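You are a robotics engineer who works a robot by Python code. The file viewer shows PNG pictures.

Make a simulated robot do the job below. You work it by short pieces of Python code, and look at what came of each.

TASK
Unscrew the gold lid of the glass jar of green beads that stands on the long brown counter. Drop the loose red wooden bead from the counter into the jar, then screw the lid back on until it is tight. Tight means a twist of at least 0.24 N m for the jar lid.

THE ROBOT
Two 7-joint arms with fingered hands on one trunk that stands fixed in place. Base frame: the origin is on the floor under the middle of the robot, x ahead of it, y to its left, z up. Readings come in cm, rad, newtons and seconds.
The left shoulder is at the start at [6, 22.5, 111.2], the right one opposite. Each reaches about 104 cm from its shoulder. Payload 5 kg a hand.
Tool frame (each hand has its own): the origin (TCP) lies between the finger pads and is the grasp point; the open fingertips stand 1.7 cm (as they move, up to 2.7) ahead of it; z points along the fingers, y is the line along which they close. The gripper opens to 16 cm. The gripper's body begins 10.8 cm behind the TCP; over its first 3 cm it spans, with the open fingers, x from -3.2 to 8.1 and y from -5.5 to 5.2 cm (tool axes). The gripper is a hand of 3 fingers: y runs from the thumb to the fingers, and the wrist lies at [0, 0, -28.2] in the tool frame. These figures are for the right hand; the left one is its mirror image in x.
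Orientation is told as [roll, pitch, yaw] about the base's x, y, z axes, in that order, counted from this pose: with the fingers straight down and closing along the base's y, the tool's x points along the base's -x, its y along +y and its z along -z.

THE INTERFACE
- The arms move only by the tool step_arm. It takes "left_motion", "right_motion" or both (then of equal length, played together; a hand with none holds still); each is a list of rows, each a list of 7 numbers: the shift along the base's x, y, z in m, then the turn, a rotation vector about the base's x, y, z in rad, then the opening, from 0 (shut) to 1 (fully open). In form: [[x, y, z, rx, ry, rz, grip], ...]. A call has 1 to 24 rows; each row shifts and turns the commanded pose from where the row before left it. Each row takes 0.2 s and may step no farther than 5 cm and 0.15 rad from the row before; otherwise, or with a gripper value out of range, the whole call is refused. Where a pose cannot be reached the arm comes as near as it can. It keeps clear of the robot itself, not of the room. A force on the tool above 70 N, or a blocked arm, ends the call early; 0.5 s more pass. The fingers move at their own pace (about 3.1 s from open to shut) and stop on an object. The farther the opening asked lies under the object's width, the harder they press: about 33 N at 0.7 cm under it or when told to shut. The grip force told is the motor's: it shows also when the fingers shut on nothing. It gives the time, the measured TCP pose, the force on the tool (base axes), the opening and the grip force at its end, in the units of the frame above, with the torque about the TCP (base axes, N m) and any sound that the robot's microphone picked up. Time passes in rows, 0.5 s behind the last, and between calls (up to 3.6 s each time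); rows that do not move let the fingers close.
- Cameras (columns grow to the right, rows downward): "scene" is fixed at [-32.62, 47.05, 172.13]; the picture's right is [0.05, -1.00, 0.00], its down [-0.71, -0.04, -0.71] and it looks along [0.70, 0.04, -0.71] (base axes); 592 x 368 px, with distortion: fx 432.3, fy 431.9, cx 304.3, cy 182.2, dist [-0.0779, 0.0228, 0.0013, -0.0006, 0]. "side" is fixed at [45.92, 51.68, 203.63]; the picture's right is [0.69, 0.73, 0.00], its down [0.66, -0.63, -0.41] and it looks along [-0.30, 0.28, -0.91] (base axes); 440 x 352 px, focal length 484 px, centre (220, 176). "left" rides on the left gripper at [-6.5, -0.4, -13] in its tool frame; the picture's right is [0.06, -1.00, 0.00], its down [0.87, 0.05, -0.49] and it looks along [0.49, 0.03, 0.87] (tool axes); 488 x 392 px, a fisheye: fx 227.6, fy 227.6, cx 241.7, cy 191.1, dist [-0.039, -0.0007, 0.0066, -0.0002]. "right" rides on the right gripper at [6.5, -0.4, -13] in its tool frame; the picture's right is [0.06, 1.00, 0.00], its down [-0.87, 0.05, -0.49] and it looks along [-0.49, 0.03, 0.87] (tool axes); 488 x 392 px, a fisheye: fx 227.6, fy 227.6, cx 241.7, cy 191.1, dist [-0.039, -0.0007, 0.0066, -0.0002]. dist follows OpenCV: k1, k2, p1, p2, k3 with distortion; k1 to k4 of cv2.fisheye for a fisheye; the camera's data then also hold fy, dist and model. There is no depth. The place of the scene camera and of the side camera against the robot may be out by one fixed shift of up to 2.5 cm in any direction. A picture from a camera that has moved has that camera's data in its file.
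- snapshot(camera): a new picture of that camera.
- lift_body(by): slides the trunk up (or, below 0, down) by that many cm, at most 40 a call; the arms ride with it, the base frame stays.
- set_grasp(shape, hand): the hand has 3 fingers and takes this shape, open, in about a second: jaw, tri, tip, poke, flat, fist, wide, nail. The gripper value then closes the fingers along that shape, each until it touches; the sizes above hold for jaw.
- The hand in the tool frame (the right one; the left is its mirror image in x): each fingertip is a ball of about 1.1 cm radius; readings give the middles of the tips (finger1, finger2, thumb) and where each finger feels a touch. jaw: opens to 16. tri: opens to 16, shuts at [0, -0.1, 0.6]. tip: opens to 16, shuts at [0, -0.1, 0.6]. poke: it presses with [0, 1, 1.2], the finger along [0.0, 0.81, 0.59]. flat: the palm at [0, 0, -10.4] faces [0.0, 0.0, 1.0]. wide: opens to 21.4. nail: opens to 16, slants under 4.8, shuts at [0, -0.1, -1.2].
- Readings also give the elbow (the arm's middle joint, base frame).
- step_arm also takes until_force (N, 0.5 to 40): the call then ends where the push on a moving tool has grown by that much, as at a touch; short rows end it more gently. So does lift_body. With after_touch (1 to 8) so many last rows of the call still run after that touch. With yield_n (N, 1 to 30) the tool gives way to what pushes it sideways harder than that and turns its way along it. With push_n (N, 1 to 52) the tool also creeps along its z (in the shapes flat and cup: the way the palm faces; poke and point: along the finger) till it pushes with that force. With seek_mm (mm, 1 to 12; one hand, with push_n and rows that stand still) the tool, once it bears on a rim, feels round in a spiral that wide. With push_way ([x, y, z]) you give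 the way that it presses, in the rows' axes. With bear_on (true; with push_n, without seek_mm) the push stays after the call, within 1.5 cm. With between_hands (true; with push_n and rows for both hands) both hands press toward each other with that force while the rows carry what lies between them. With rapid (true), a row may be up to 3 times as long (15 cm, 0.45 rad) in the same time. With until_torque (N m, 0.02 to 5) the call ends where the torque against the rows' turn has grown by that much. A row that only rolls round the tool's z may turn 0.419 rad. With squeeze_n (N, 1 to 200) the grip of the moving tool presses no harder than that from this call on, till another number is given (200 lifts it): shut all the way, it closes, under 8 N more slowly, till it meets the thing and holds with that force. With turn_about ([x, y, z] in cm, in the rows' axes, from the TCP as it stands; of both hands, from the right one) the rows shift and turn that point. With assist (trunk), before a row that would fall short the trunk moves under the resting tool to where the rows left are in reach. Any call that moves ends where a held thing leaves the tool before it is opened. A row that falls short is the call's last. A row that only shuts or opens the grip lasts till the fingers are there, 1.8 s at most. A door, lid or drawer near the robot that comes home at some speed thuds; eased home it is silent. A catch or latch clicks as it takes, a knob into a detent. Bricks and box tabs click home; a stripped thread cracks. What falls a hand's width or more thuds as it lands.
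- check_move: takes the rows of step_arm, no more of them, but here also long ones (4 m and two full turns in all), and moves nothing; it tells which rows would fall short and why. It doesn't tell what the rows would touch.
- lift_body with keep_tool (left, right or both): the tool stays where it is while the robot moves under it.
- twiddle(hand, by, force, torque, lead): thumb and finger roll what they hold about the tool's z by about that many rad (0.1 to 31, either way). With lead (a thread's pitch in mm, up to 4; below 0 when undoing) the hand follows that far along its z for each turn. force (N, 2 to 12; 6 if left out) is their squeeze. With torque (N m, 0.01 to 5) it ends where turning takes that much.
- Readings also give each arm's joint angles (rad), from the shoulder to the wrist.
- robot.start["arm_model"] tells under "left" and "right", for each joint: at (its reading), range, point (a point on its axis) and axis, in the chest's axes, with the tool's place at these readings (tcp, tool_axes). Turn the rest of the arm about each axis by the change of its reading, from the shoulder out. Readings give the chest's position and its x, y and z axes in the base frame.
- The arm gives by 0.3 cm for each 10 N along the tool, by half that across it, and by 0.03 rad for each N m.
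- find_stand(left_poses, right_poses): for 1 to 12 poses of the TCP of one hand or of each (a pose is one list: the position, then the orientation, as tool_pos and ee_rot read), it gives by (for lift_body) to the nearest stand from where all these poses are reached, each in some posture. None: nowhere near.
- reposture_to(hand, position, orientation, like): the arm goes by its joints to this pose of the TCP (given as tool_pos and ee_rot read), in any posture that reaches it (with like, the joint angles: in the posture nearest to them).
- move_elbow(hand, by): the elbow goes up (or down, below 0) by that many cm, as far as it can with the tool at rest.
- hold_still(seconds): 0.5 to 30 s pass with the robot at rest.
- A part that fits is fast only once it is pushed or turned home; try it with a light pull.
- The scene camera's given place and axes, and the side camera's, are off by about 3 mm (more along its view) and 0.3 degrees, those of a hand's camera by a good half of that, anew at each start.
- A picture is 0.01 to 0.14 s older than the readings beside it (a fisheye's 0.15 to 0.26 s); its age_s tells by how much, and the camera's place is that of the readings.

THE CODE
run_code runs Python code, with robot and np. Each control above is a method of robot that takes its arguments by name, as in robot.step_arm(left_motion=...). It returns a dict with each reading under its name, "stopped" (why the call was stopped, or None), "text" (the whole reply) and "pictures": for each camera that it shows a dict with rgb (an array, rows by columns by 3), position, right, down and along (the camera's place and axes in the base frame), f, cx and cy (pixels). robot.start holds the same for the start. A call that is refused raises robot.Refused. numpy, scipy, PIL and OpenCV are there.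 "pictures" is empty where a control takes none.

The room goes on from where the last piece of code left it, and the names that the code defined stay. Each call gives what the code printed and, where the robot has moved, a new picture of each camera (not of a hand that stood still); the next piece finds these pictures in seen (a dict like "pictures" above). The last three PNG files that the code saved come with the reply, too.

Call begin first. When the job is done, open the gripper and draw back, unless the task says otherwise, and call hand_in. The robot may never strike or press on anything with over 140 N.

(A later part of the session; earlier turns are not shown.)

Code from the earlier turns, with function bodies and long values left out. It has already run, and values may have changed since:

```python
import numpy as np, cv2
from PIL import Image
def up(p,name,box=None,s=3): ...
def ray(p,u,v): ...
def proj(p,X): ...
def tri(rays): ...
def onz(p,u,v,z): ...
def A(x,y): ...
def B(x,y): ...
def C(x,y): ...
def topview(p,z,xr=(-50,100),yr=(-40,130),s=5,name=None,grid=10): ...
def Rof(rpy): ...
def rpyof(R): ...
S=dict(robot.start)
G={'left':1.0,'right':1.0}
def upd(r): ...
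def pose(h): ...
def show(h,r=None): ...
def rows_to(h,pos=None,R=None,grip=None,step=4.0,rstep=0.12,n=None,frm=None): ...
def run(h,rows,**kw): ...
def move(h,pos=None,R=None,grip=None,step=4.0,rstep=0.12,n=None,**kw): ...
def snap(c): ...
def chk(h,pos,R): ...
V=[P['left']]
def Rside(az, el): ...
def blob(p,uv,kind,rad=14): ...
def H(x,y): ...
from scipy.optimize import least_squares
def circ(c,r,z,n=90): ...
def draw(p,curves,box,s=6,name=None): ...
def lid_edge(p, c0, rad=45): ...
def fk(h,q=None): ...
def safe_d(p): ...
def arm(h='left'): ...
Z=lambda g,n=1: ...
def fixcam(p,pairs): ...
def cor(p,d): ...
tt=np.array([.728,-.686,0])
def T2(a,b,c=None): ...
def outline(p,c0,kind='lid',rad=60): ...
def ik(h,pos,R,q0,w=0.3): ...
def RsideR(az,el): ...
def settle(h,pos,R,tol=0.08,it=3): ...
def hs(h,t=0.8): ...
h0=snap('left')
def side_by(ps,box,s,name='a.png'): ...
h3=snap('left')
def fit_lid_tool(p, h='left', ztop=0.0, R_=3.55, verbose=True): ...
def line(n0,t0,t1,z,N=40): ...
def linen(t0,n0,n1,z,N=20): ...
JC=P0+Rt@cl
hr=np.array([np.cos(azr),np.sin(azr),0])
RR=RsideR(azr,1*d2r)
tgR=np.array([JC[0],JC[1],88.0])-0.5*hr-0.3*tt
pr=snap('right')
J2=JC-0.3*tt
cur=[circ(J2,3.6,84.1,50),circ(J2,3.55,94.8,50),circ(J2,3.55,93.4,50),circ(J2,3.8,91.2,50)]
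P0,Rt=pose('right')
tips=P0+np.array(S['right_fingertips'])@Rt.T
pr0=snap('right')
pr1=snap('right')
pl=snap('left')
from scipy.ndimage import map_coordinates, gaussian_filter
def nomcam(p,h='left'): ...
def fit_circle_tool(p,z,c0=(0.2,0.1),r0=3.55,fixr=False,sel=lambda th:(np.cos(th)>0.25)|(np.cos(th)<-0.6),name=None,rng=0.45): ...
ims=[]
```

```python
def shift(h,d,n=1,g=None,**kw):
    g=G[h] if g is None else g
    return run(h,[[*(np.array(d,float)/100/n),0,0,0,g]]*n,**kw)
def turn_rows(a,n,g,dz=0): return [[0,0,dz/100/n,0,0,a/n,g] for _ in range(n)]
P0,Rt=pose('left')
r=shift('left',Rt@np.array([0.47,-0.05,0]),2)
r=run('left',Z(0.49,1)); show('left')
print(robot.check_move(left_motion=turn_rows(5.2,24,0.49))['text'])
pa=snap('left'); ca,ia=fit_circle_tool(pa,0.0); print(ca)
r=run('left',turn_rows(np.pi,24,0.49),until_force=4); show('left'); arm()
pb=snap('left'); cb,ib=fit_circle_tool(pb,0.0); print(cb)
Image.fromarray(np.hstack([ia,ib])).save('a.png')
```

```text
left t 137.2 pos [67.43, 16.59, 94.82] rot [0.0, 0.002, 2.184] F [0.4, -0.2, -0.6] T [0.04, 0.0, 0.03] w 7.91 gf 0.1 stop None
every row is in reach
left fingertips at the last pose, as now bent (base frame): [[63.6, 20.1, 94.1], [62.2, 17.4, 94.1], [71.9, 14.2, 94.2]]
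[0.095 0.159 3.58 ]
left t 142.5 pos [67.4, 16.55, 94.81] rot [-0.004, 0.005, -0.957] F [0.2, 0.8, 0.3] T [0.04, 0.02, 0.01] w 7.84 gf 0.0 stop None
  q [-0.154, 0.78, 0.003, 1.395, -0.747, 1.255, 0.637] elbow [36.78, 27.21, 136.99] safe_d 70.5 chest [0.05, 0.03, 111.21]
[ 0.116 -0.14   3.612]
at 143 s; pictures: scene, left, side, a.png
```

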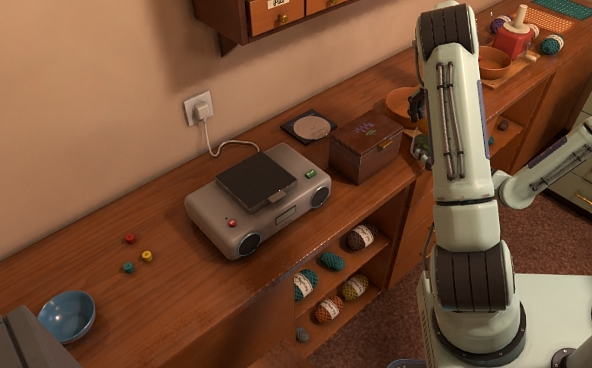

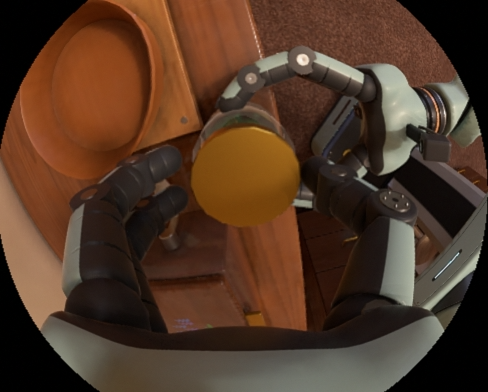

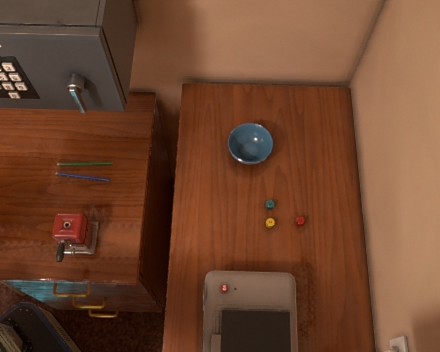

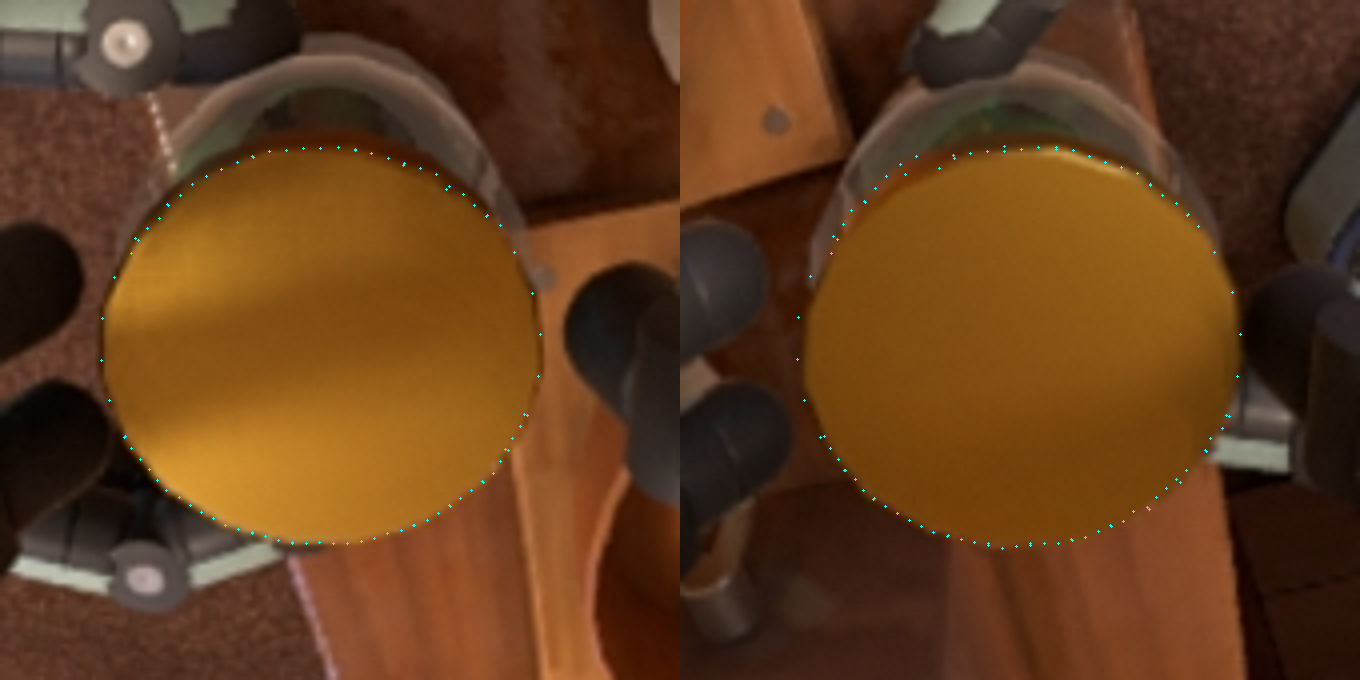

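```python
r=run('left',turn_rows(-3.4,24,0.49),until_force=4); show('left'); arm()
pa=snap('left'); ca,ia=fit_circle_tool(pa,0.0); print(ca)
r=run('left',Z(0.3,4),squeeze_n=8); r=hs('left',0.5)
r=run('left',Z(0.3,3),squeeze_n=30); r=hs('both',0.6)
pa=snap('left'); ca,ia=fit_circle_tool(pa,0.0); print(ca)
BIAS=np.array([0.105,-0.02])
CL=np.r_[ca[:2]-BIAS,0]
pr0=snap('right')
def twist(a,n,dz=0,**kw):
    Rt=pose('left')[1]
    r=run('left',turn_rows(a,n,G['left'],dz),turn_about=[float(x) for x in Rt@CL],**kw)
    return r
def brief(r):
    print('yaw %.3f z %.2f q7 %.2f'%(S['left_ee_rot'][2],S['left_tool_pos'][2],S['left_joint angles'][6]),'LF',S['left_ft_force'],'LT',S['left_torque'],'RF',S['right_ft_force'],'RT',S['right_torque'],'w',S['left_gripper_width'],S['right_gripper_width'],r['stopped'],[ (k,r[k]) for k in r if 'sound' in k or 'heard' in k])
for i in range(6):
    r=twist(0.025,1); brief(r)
    if abs(S['left_torque'][2])>1.3 or r['stopped']: break
pr1=snap('right'); side_by([pr0,pr1],(130,30,360,280),3,'b.png')
```

```text
left t 147.8 pos [67.43, 16.6, 94.85] rot [-0.002, 0.001, 1.921] F [0.3, -0.5, -0.3] T [0.0, 0.02, 0.0] w 7.84 gf 0.1 stop None
  q [0.134, 0.826, 0.482, 1.405, -1.154, 1.398, -2.595] elbow [37.97, 33.24, 133.64] safe_d 67.2 chest [0.05, 0.03, 111.25]
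[0.175 0.114 3.568]
left t 149.9 pos [67.45, 16.59, 94.84] rot [-0.002, 0.004, 1.924] F [0.8, 0.6, 0.3] T [0.04, -0.04, 0.02] w 6.22 gf 8.3 stop None
   meanF [1.05, 0.66, 0.26] tips [[-1.49, 4.09, 0.64], [1.51, 4.22, 0.5], [-0.02, -4.29, 0.55]] touch [[-1.08, 3.45, 0.48], [1.14, 3.42, 0.42], [0.0, -3.41, 0.51]]
left t 151.4 pos [67.45, 16.59, 94.81] rot [-0.002, 0.003, 1.927] F [1.3, 0.0, 0.1] T [0.07, -0.02, 0.08] w 6.05 gf 30.1 stop None
   meanF [1.66, 0.81, 0.07] tips [[-1.49, 4.09, 0.64], [1.54, 4.2, 0.58], [0.01, -4.1, 0.46]] touch [[-1.15, 3.37, 0.62], [1.17, 3.4, 0.44], [0.16, -3.35, 0.49]]
right t 151.4 pos [66.75, 15.99, 88.21] rot [0.086, 1.552, -2.246] F [-1.5, -0.9, 0.1] T [-0.03, -0.06, -0.09] w 6.92 gf 32.8 stop None
   meanF [-1.31, -0.85, 0.38] tips [[1.5, 4.48, 0.68], [-1.44, 4.69, 0.6], [0.07, -4.59, 0.47]] touch [[1.54, 3.76, 0.69], [-1.51, 3.93, 0.61], [-0.06, -3.79, 0.54]]
[0.218 0.284 3.575]
yaw 1.948 z 94.82 q7 -2.57 LF [1.8, 1.6, -0.8] LT [0.07, -0.03, -0.11] RF [-1.6, -2.1, 0.2] RT [0.02, 0.02, 0.12] w 6.02 6.92 None []
yaw 1.966 z 94.82 q7 -2.55 LF [0.6, 3.1, -0.3] LT [0.05, 0.03, -0.27] RF [-1.2, -3.1, 0.6] RT [0.11, 0.04, 0.28] w 6.02 6.93 None []
yaw 1.988 z 94.82 q7 -2.52 LF [0.8, 3.0, 0.3] LT [0.05, -0.04, -0.36] RF [-1.3, -1.8, 0.4] RT [0.12, 0.01, 0.32] w 6.04 6.97 None []
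yaw 2.010 z 94.81 q7 -2.50 LF [0.3, 2.7, 0.2] LT [0.05, 0.04, -0.48] RF [-1.6, -2.3, 0.4] RT [0.09, 0.05, 0.37] w 5.97 6.97 None []
yaw 2.032 z 94.81 q7 -2.49 LF [0.3, 3.0, 0.3] LT [0.04, 0.0, -0.45] RF [-0.4, -1.9, -0.5] RT [0.13, 0.05, 0.41] w 5.94 6.97 None []
yaw 2.062 z 94.67 q7 -2.46 LF [-1.1, 3.8, -0.2] LT [0.04, 0.01, -0.46] RF [0.0, -1.5, 0.4] RT [0.11, 0.07, 0.41] w 5.92 6.97 None []
at 154 s; pictures: scene, right, left, side, b.png
```

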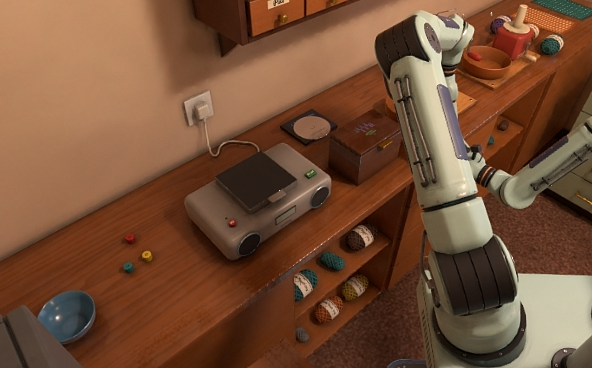

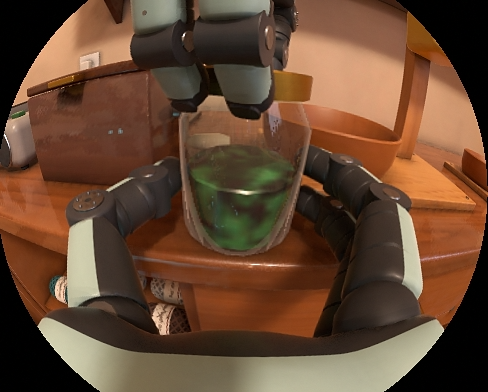

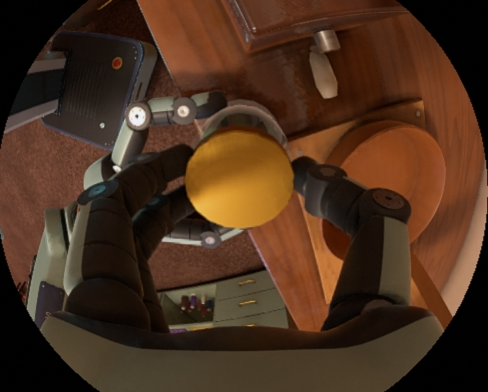

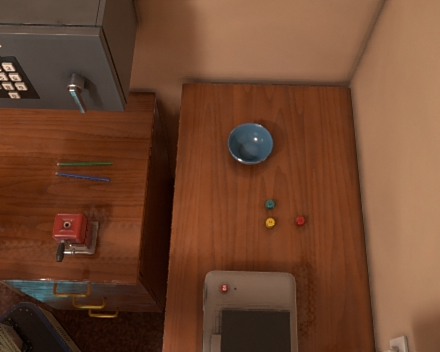

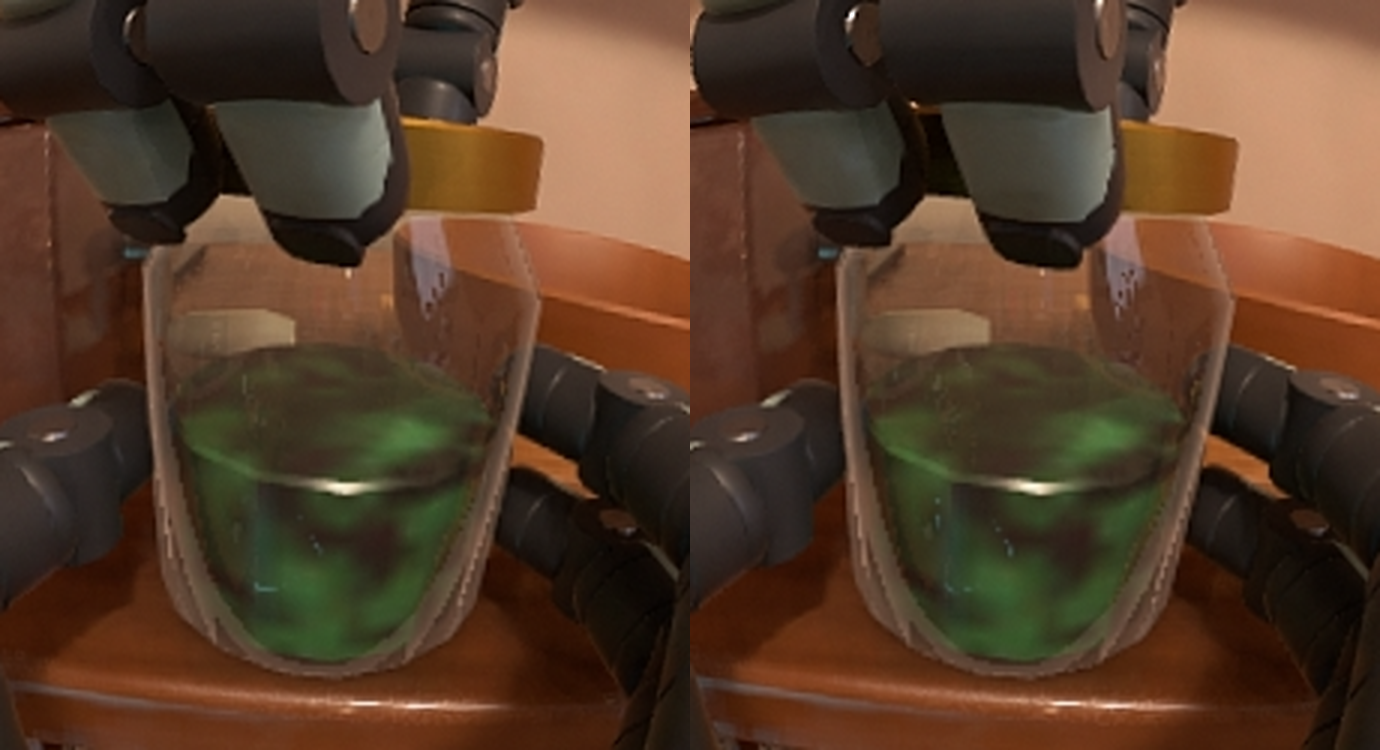

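```python
pl0=snap('left')
for i in range(6):
    r=twist(0.1,2,dz=0.003); brief(r)
    if abs(S['left_torque'][2])>1.3 or r['stopped']: break
r=hs('both',0.6)
pr1=snap('right'); side_by([pr0,pr1],(130,30,360,280),3,'b.png')
pl1=snap('left'); side_by([pl0,pl1],(160,90,330,260),4,'a.png'); print(fit_circle_tool(pl1,0.0)[0])
```

```text
yaw 2.164 z 94.68 q7 -2.36 LF [-1.3, 3.2, -0.3] LT [0.03, -0.03, -0.42] RF [1.1, -2.5, 0.0] RT [0.08, 0.1, 0.39] w 5.95 6.98 None []
yaw 2.263 z 94.70 q7 -2.25 LF [-1.3, 2.7, 0.1] LT [0.06, -0.03, -0.31] RF [0.1, -2.8, -0.2] RT [0.1, 0.09, 0.28] w 5.95 6.98 None []
yaw 2.369 z 94.80 q7 -2.15 LF [0.4, 1.8, -0.4] LT [0.05, -0.01, -0.22] RF [0.9, -0.6, -0.1] RT [0.04, 0.04, 0.17] w 5.95 6.98 None []
yaw 2.471 z 94.76 q7 -2.05 LF [0.3, 2.0, 0.6] LT [0.02, -0.06, -0.07] RF [1.6, -1.6, -0.2] RT [0.0, 0.04, 0.1] w 5.95 6.98 None []
yaw 2.575 z 94.76 q7 -1.95 LF [-0.6, 1.6, 0.8] LT [0.02, -0.04, -0.05] RF [1.1, -0.3, 0.7] RT [0.05, 0.07, 0.05] w 5.95 6.98 None []
yaw 2.669 z 94.71 q7 -1.86 LF [-1.2, 1.9, 0.4] LT [0.07, -0.03, -0.03] RF [-0.6, -1.3, 0.5] RT [0.02, 0.15, 0.07] w 5.95 6.98 None []
left t 159.4 pos [67.25, 16.62, 94.7] rot [-0.003, 0.0, 2.669] F [-0.7, 2.5, 0.0] T [0.07, -0.06, -0.03] w 5.95 gf 30.0 stop None
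   meanF [0.08, 1.43, 0.33] tips [[-1.49, 3.93, 0.56], [1.54, 4.2, 0.58], [0.01, -4.13, 0.37]] touch [[-1.26, 3.29, 0.45], [1.29, 3.39, 0.54], [0.33, -3.33, 0.51]]
right t 159.4 pos [66.64, 15.94, 88.09] rot [-0.067, 1.551, -2.395] F [0.4, -1.5, 0.5] T [0.02, 0.08, 0.04] w 6.98 gf 33.4 stop None
   meanF [0.4, -1.8, 0.12] tips [[1.47, 4.59, 0.52], [-1.44, 4.69, 0.6], [0.06, -4.61, 0.37]] touch [[1.47, 3.92, 0.62], [-1.51, 3.99, 0.59], [0.01, -3.61, 0.5]]
[0.351 0.209 3.584]
at 159 s; pictures: scene, right, left, side, b.png, a.png
```

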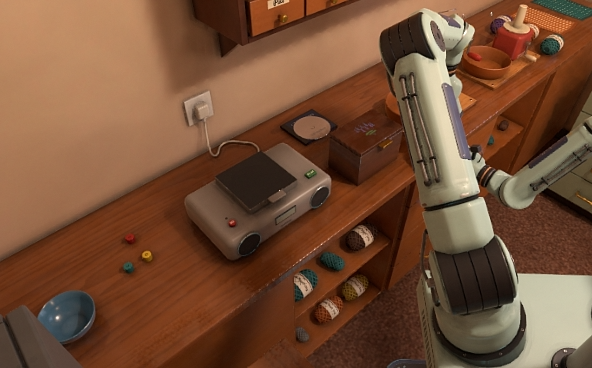

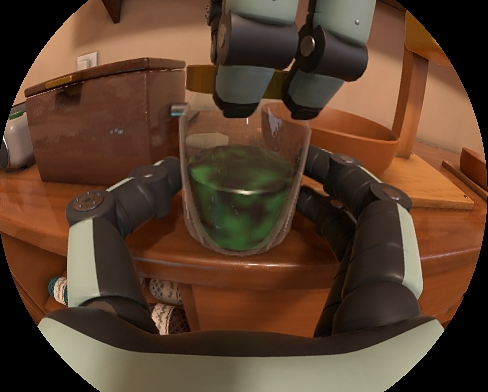

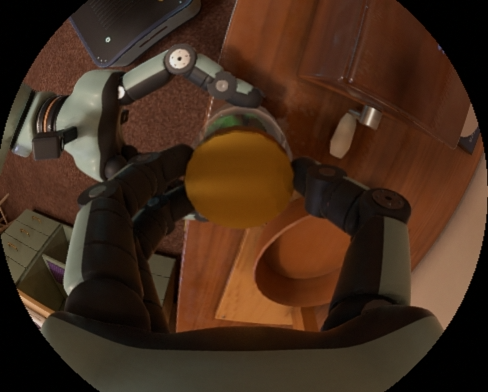

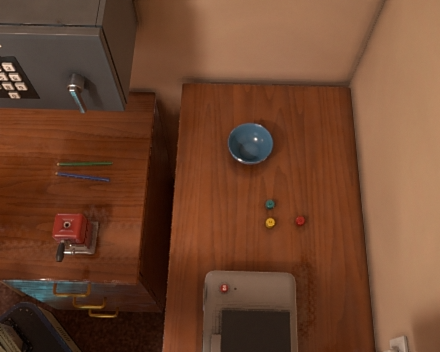

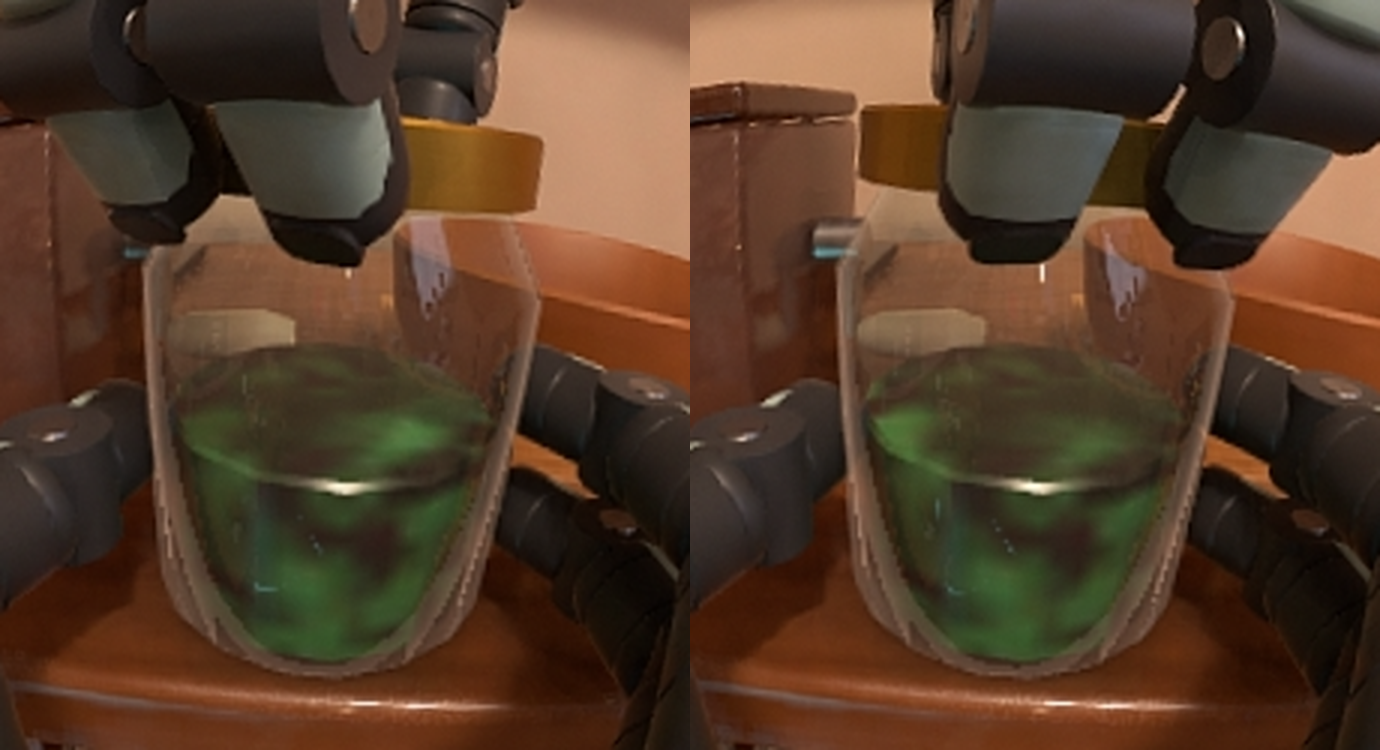

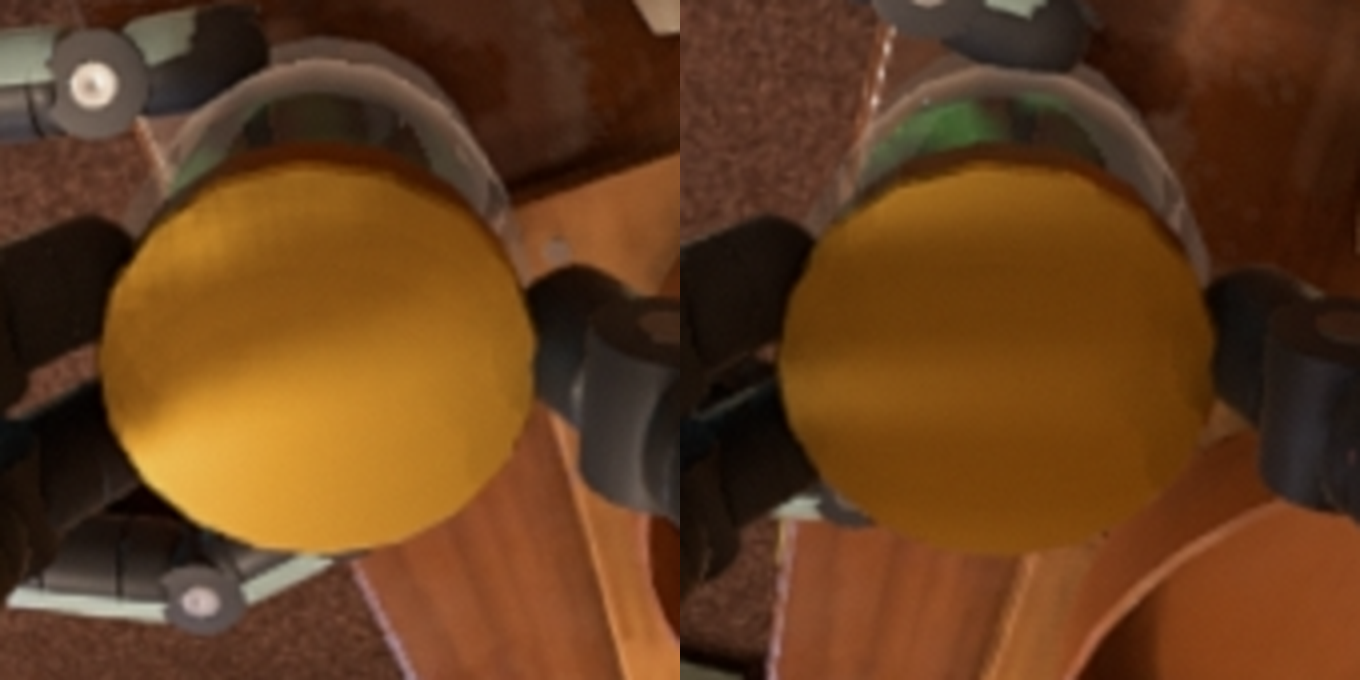

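```python
CL=np.array([0.22,0.22,0])
tot=0.75
def meanF(h='left',t=0.6):
    r=upd(robot.hold_still(seconds=t)); return np.array(S[h+'_mean force'])
F=meanF()
for i in range(9):
    dz=0.025+np.clip(F[2]+0.5,-3,3)*0.02
    r=twist(0.5,5,dz=dz); tot+=0.5; brief(r); F=meanF(); print('   tot',tot,'dz %.3f'%dz,F)
    if r['stopped'] or np.linalg.norm(F)>8 or S['left_joint angles'][6]>2.4: break
pr1=snap('right'); side_by([pr0,pr1],(130,30,360,280),3,'b.png')
```

```text
yaw -3.106 z 94.67 q7 -1.38 LF [0.7, 2.3, 1.7] LT [-0.04, -0.05, -0.05] RF [-0.7, -1.2, 0.1] RT [0.05, 0.05, 0.05] w 5.95 6.98 None []
   tot 1.25 dz 0.033 [0.64 1.86 0.73]
yaw -2.613 z 94.80 q7 -0.89 LF [-1.0, 1.9, -1.4] LT [0.06, -0.05, -0.05] RF [-0.1, -1.0, -0.9] RT [0.01, 0.1, 0.04] w 5.94 6.98 None []
   tot 1.75 dz 0.050 [-0.23  1.47 -1.21]
yaw -2.112 z 94.78 q7 -0.41 LF [1.2, 2.0, -2.3] LT [-0.01, -0.13, -0.03] RF [0.0, -0.9, 0.2] RT [0.09, 0.13, 0.03] w 5.94 6.98 None []
   tot 2.25 dz 0.011 [ 0.7   1.24 -2.19]
yaw -1.610 z 94.89 q7 0.06 LF [-1.7, 3.2, 0.8] LT [0.09, -0.1, -0.04] RF [0.4, -2.0, 0.2] RT [0.05, 0.25, 0.07] w 5.91 6.98 None []
   tot 2.75 dz -0.009 [-0.46  3.14  0.69]
yaw -1.110 z 94.86 q7 0.52 LF [0.1, 3.6, 0.0] LT [0.18, -0.21, -0.06] RF [-0.4, -2.6, -0.6] RT [0.0, 0.18, -0.03] w 5.87 6.98 None []
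   tot 3.25 dz 0.049 [0.55 3.18 0.62]
yaw -0.604 z 94.99 q7 0.98 LF [0.8, 2.6, 0.4] LT [0.27, -0.14, -0.07] RF [-0.5, -2.7, 0.2] RT [-0.05, 0.13, 0.05] w 5.86 6.98 None []
   tot 3.75 dz 0.047 [ 0.25  3.05 -0.34]
yaw -0.107 z 94.92 q7 1.43 LF [0.7, 3.5, 0.2] LT [0.35, -0.01, -0.11] RF [-0.8, -2.9, 0.0] RT [-0.17, -0.09, 0.03] w 5.86 6.98 None []
   tot 4.25 dz 0.028 [ 1.08  2.64 -0.32]
yaw 0.390 z 95.01 q7 1.86 LF [-0.4, 2.0, -2.1] LT [0.26, 0.13, -0.08] RF [0.0, -1.8, -0.5] RT [-0.16, -0.08, 0.04] w 5.88 6.98 None []
   tot 4.75 dz 0.029 [-0.25  1.79 -1.61]
yaw 0.887 z 94.95 q7 2.29 LF [0.7, 1.1, 2.3] LT [0.02, -0.02, -0.02] RF [0.3, -0.8, -0.1] RT [-0.08, -0.05, -0.03] w 5.86 6.98 None []
   tot 5.25 dz 0.003 [0.65 0.95 2.59]
at 179 s; pictures: scene, right, left, side, b.png
```

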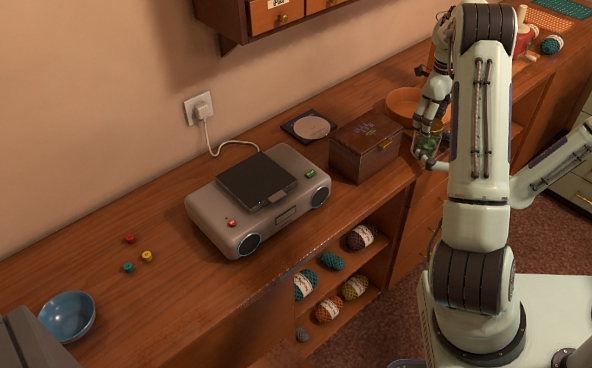

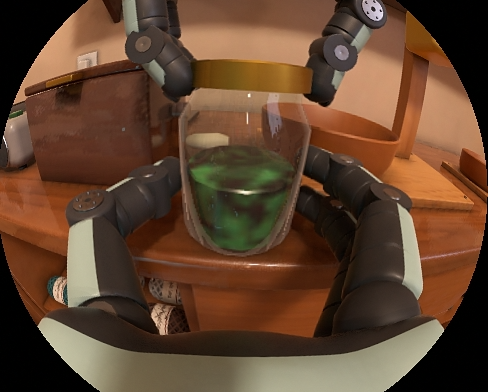

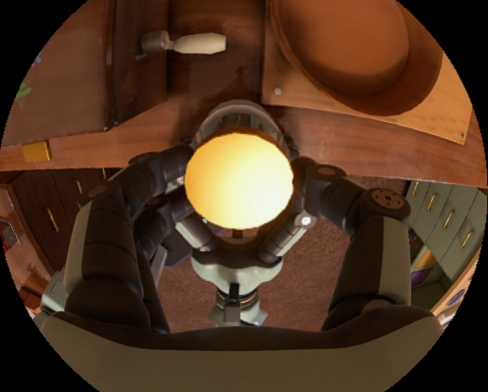

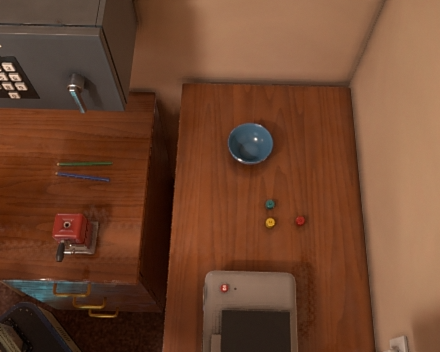

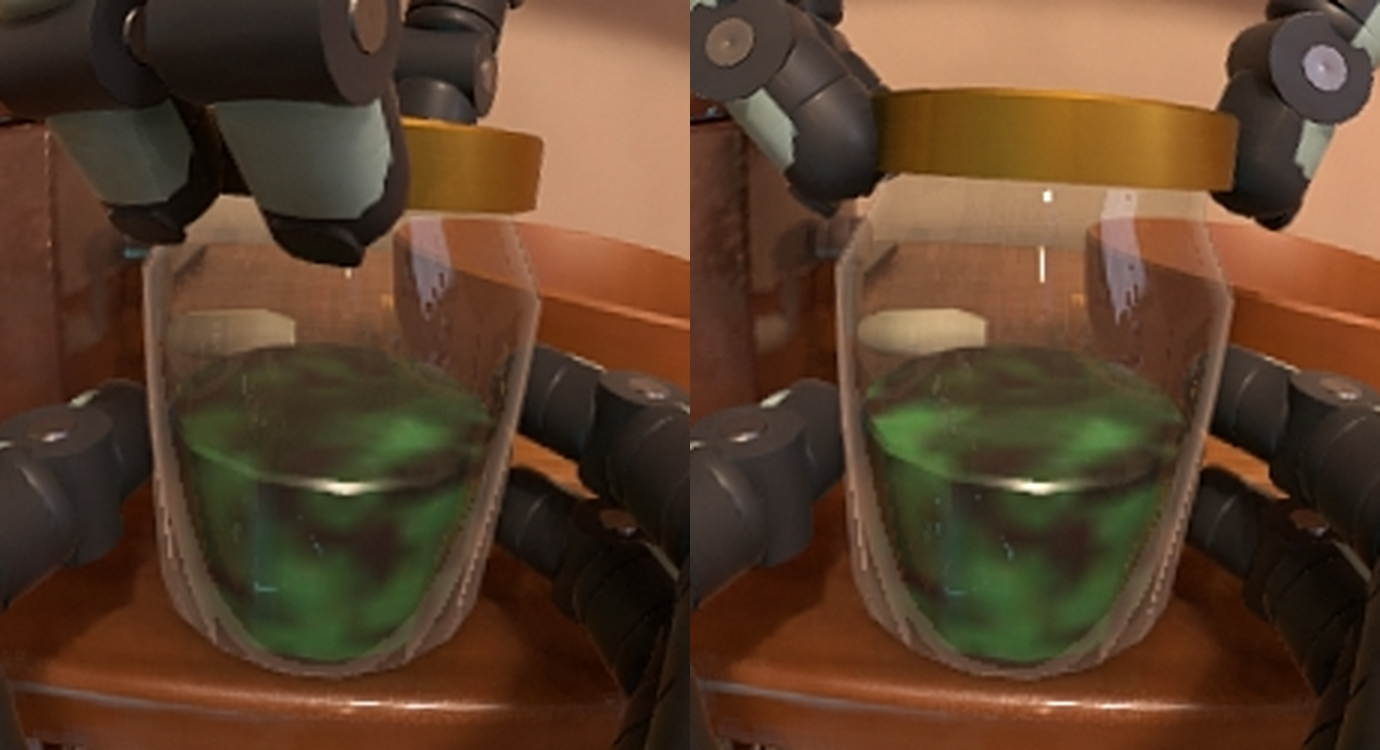

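```python
OFF=pose('left'); print(OFF[0])
pr_off=snap('right')
for i in range(5):
    r=shift('left',[0,0,0.06]); F=meanF(); print(S['left_tool_pos'],F,S['right_mean force'])
    if F[2]<-3: break
pr1=snap('right'); side_by([pr_off,pr1],(130,30,360,280),3,'b.png')
```

```text
[67.64 16.4  94.95]
[67.64, 16.4, 94.95] [0.51 1.33 2.62] [0.1, -1.36, 0.43]
[67.54, 16.42, 95.09] [ 0.58  1.04 -0.27] [-0.37, -1.17, -0.01]
[67.58, 16.46, 95.14] [0.24 1.06 0.14] [-0.32, -0.76, 0.2]
[67.59, 16.48, 95.21] [ 0.03  0.68 -0.18] [0.14, -0.2, 0.05]
[67.59, 16.48, 95.21] [-0.18  1.17  0.15] [0.16, -0.76, -0.13]
at 184 s; pictures: scene, right, side, b.png
```

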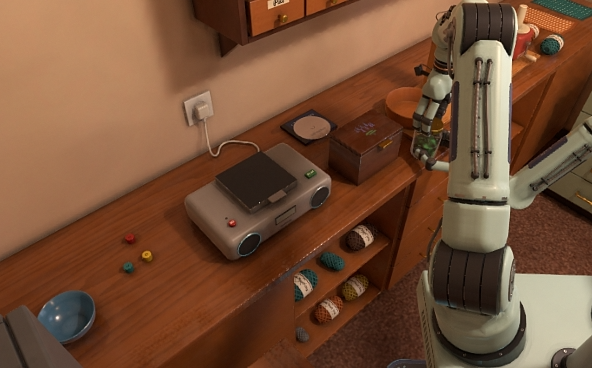

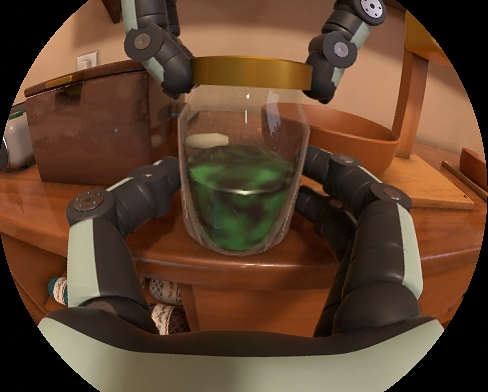

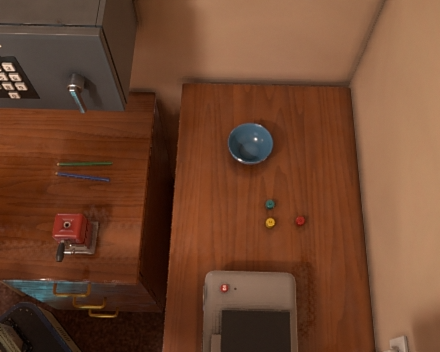

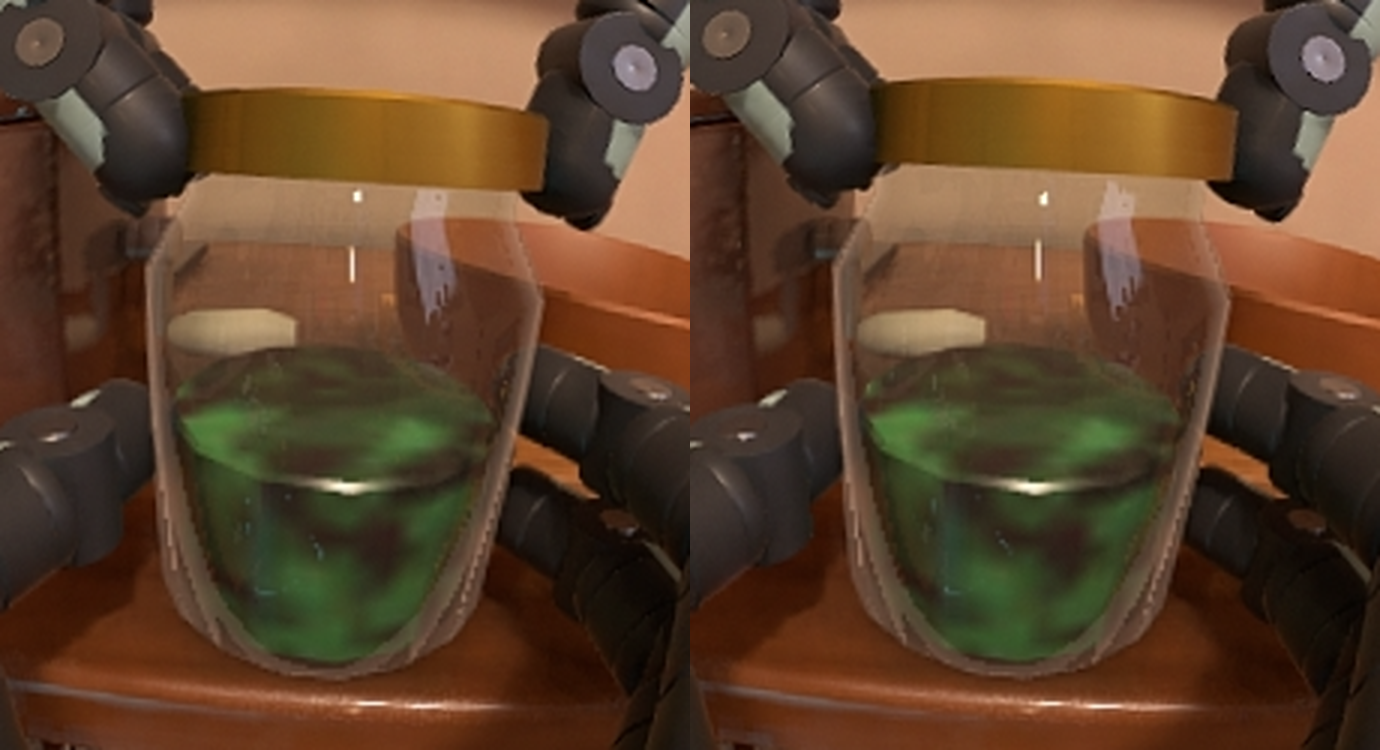

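```python
r=shift('left',[0,0,1.5],12,until_force=3); show('left')
if not r['stopped']:
    r=shift('left',[0,0,1.5],3); r=hs('both')
pr_open=snap('right'); pl_lid=snap('left'); side_by([pr_off,pr_open],(130,0,360,280),3,'b.png')
c,im=fit_circle_tool(pl_lid,0.0,name='a.png'); print(c)
```

```text
left t 185.4 pos [67.63, 16.38, 95.14] rot [-0.001, 0.007, 0.888] F [0.0, 1.0, -1.2] T [0.0, 0.0, 0.04] w 5.86 gf 29.9 stop stopped in row 3 (left hand): the force on the tool changed by as much as was asked; the commanded pose now lies on the row's line, as far along as the tool got
[0.445 0.234 3.57 ]
at 185 s; pictures: scene, right, side, b.png, a.png
```

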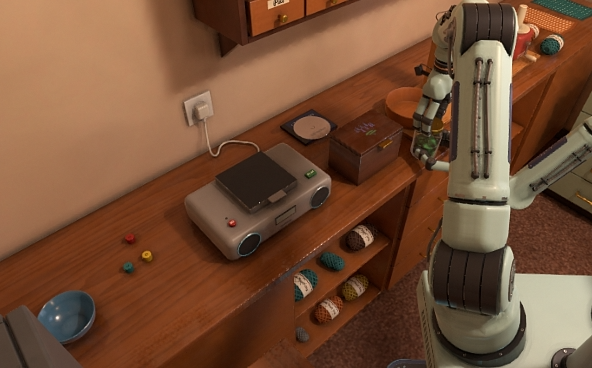

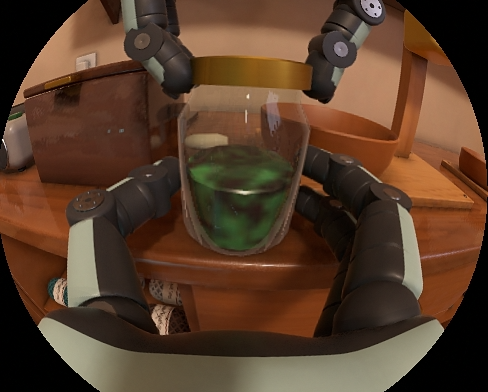

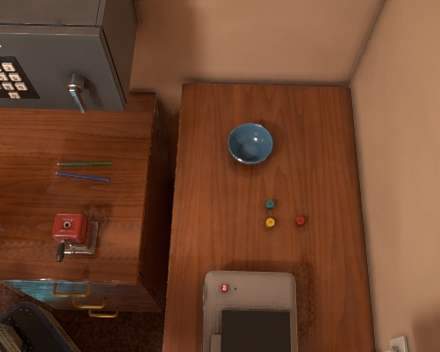

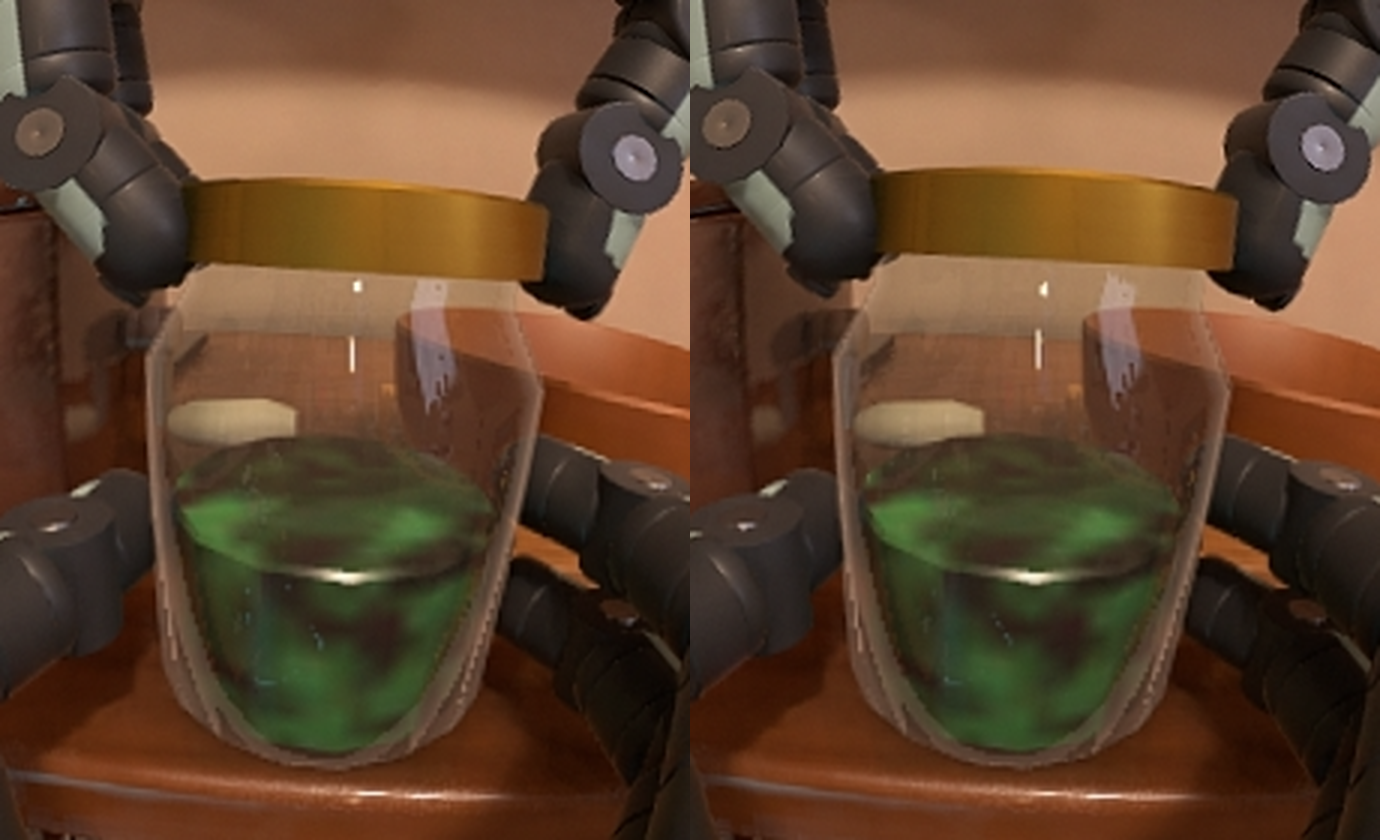

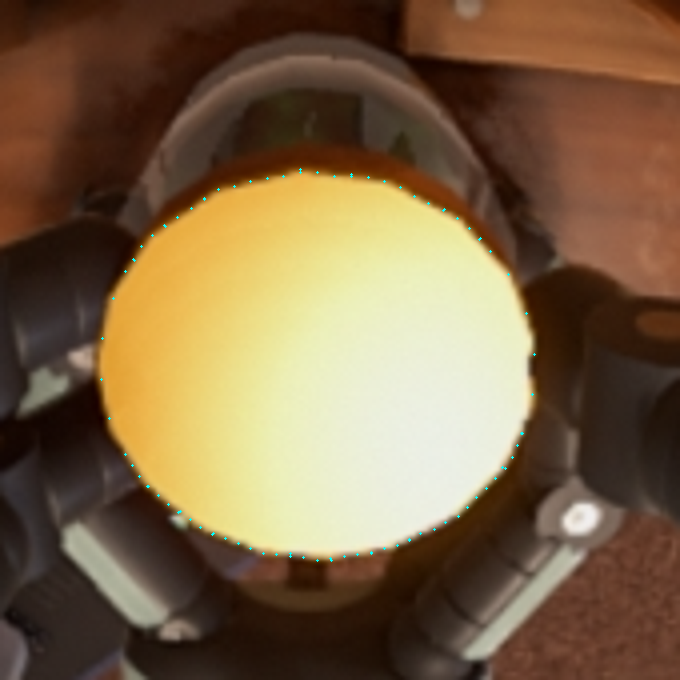

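```python
CL=np.array([0.3,0.24,0])
r=twist(0.6,6,dz=0.02); tot+=0.6; brief(r); print(meanF(),tot)
r=shift('left',[0,0,0.6],8,until_force=3); show('left'); print(meanF())
pr1=snap('right'); side_by([pr_off,pr1],(130,0,360,280),3,'b.png')
```

```text
yaw 1.475 z 95.43 q7 2.78 LF [0.7, 12.4, 2.3] LT [-0.01, 0.09, -0.58] RF [-3.6, -10.3, 5.8] RT [0.62, 0.21, 0.38] w 5.23 7.0 None []
[ 0.06 12.87  2.6 ] 5.85
left t 189.1 pos [67.52, 17.28, 95.52] rot [-0.001, -0.01, 1.47] F [-0.5, 3.6, -0.2] T [0.02, 0.04, -0.25] w 4.96 gf 21.8 stop stopped in row 4 (left hand): the force on the tool changed by as much as was asked; the commanded pose now lies on the row's line, as far along as the tool got
[ 0.1   3.67 -0.42]
at 190 s; pictures: scene, right, left, side, b.png
```

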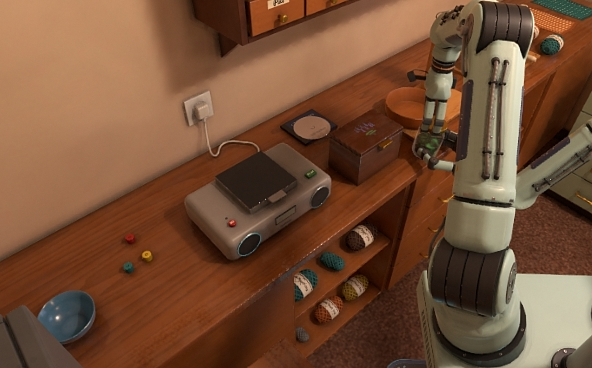

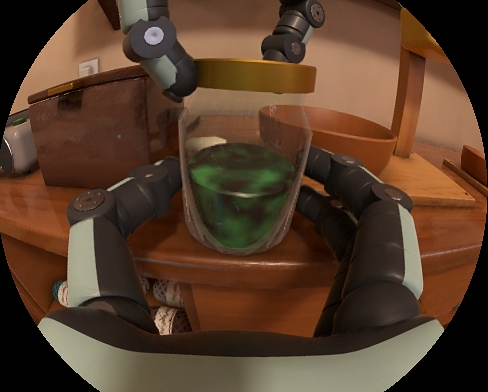

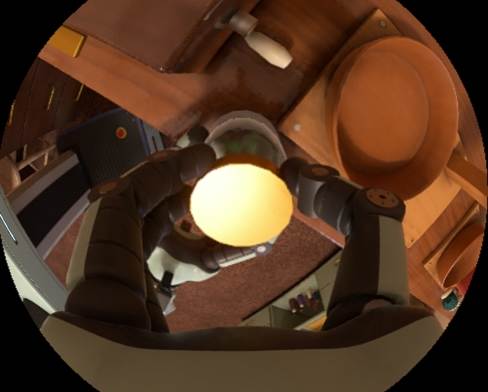

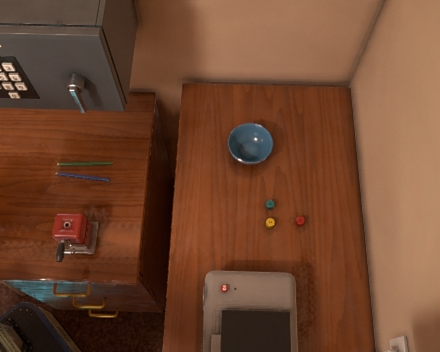

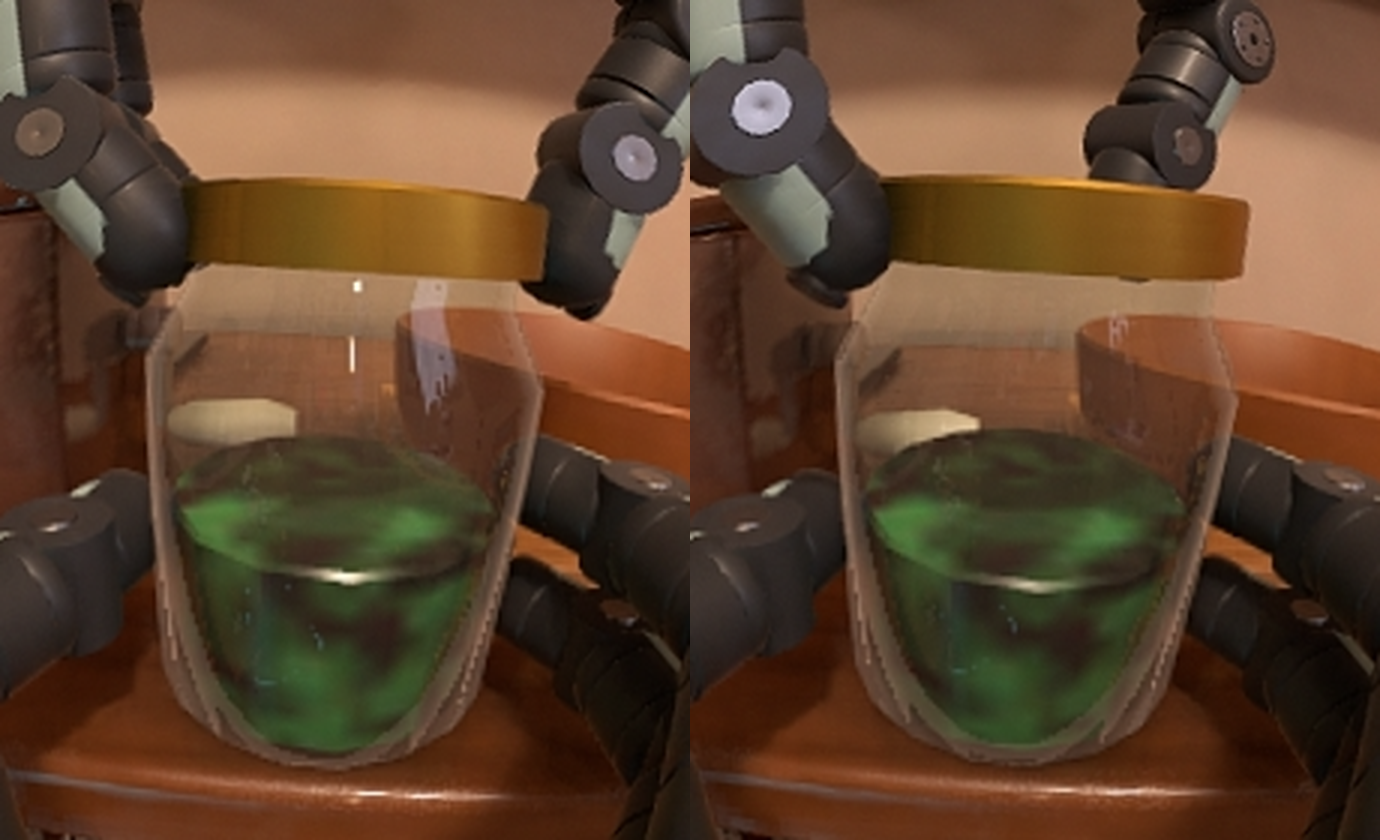

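```python
r=run('left',Z(0.3,3),squeeze_n=5); r=hs('both',0.6)
r=run('left',Z(0.36,1)+Z(0.42,1)+Z(0.52,1)); r=hs('both',0.6); arm()
pr1=snap('right'); side_by([pr_off,pr1],(130,0,360,280),3,'b.png')
pl=snap('left'); c,im=fit_circle_tool(pl,0.0,c0=(1.6,0.1),name='a.png',rng=0.7); print(c)
```

```text
left t 191.4 pos [67.49, 17.31, 95.55] rot [-0.001, -0.01, 1.474] F [-0.7, 4.6, 1.1] T [0.02, 0.04, -0.18] w 5.13 gf 4.9 stop None
   meanF [-1.25, 4.27, 0.52] tips [[-1.49, 3.18, 0.52], [1.49, 4.21, 0.6], [0.09, -3.74, 0.48]] touch [None, [1.7, 3.36, 0.62], [0.52, -2.88, 0.54]]
right t 191.4 pos [66.68, 15.42, 88.27] rot [-1.427, 1.543, 2.537] F [0.5, -2.8, -1.2] T [0.23, 0.1, 0.12] w 6.98 gf 33.1 stop None
   meanF [1.18, -3.6, -1.86] tips [[1.42, 4.56, 0.62], [-1.46, 4.68, 0.59], [0.09, -4.52, 0.5]] touch [[1.58, 3.84, 0.58], [-1.55, 3.95, 0.55], [0.06, -3.7, 0.47]]
left t 195.1 pos [67.61, 17.39, 95.33] rot [-0.001, -0.01, 1.474] F [-0.8, -0.1, 0.5] T [0.03, -0.01, 0.03] w 8.29 gf 0.1 stop None
   meanF [-0.06, 0.46, 0.13] tips [[-1.52, 5.21, 0.59], [1.46, 5.28, 0.66], [-0.01, -5.38, 0.48]] touch None
right t 195.1 pos [66.81, 15.52, 88.27] rot [-1.218, 1.548, 2.743] F [-0.5, -0.6, -2.3] T [-0.02, 0.0, -0.01] w 6.94 gf 33.0 stop None
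   meanF [-0.17, -0.11, -3.42] tips [[1.51, 4.53, 0.61], [-1.46, 4.68, 0.59], [0.05, -4.61, 0.49]] touch [[1.5, 3.81, 0.7], [-1.5, 3.9, 0.67], [0.04, -3.8, 0.49]]
  q [-0.468, 0.829, -0.539, 1.396, -0.291, 1.197, 2.773] elbow [35.18, 19.18, 138.99] safe_d 74.8 chest [-0.02, 0.0, 111.21]
[1.789 0.091 3.596]
at 195 s; pictures: scene, right, left, side, b.png, a.png
```

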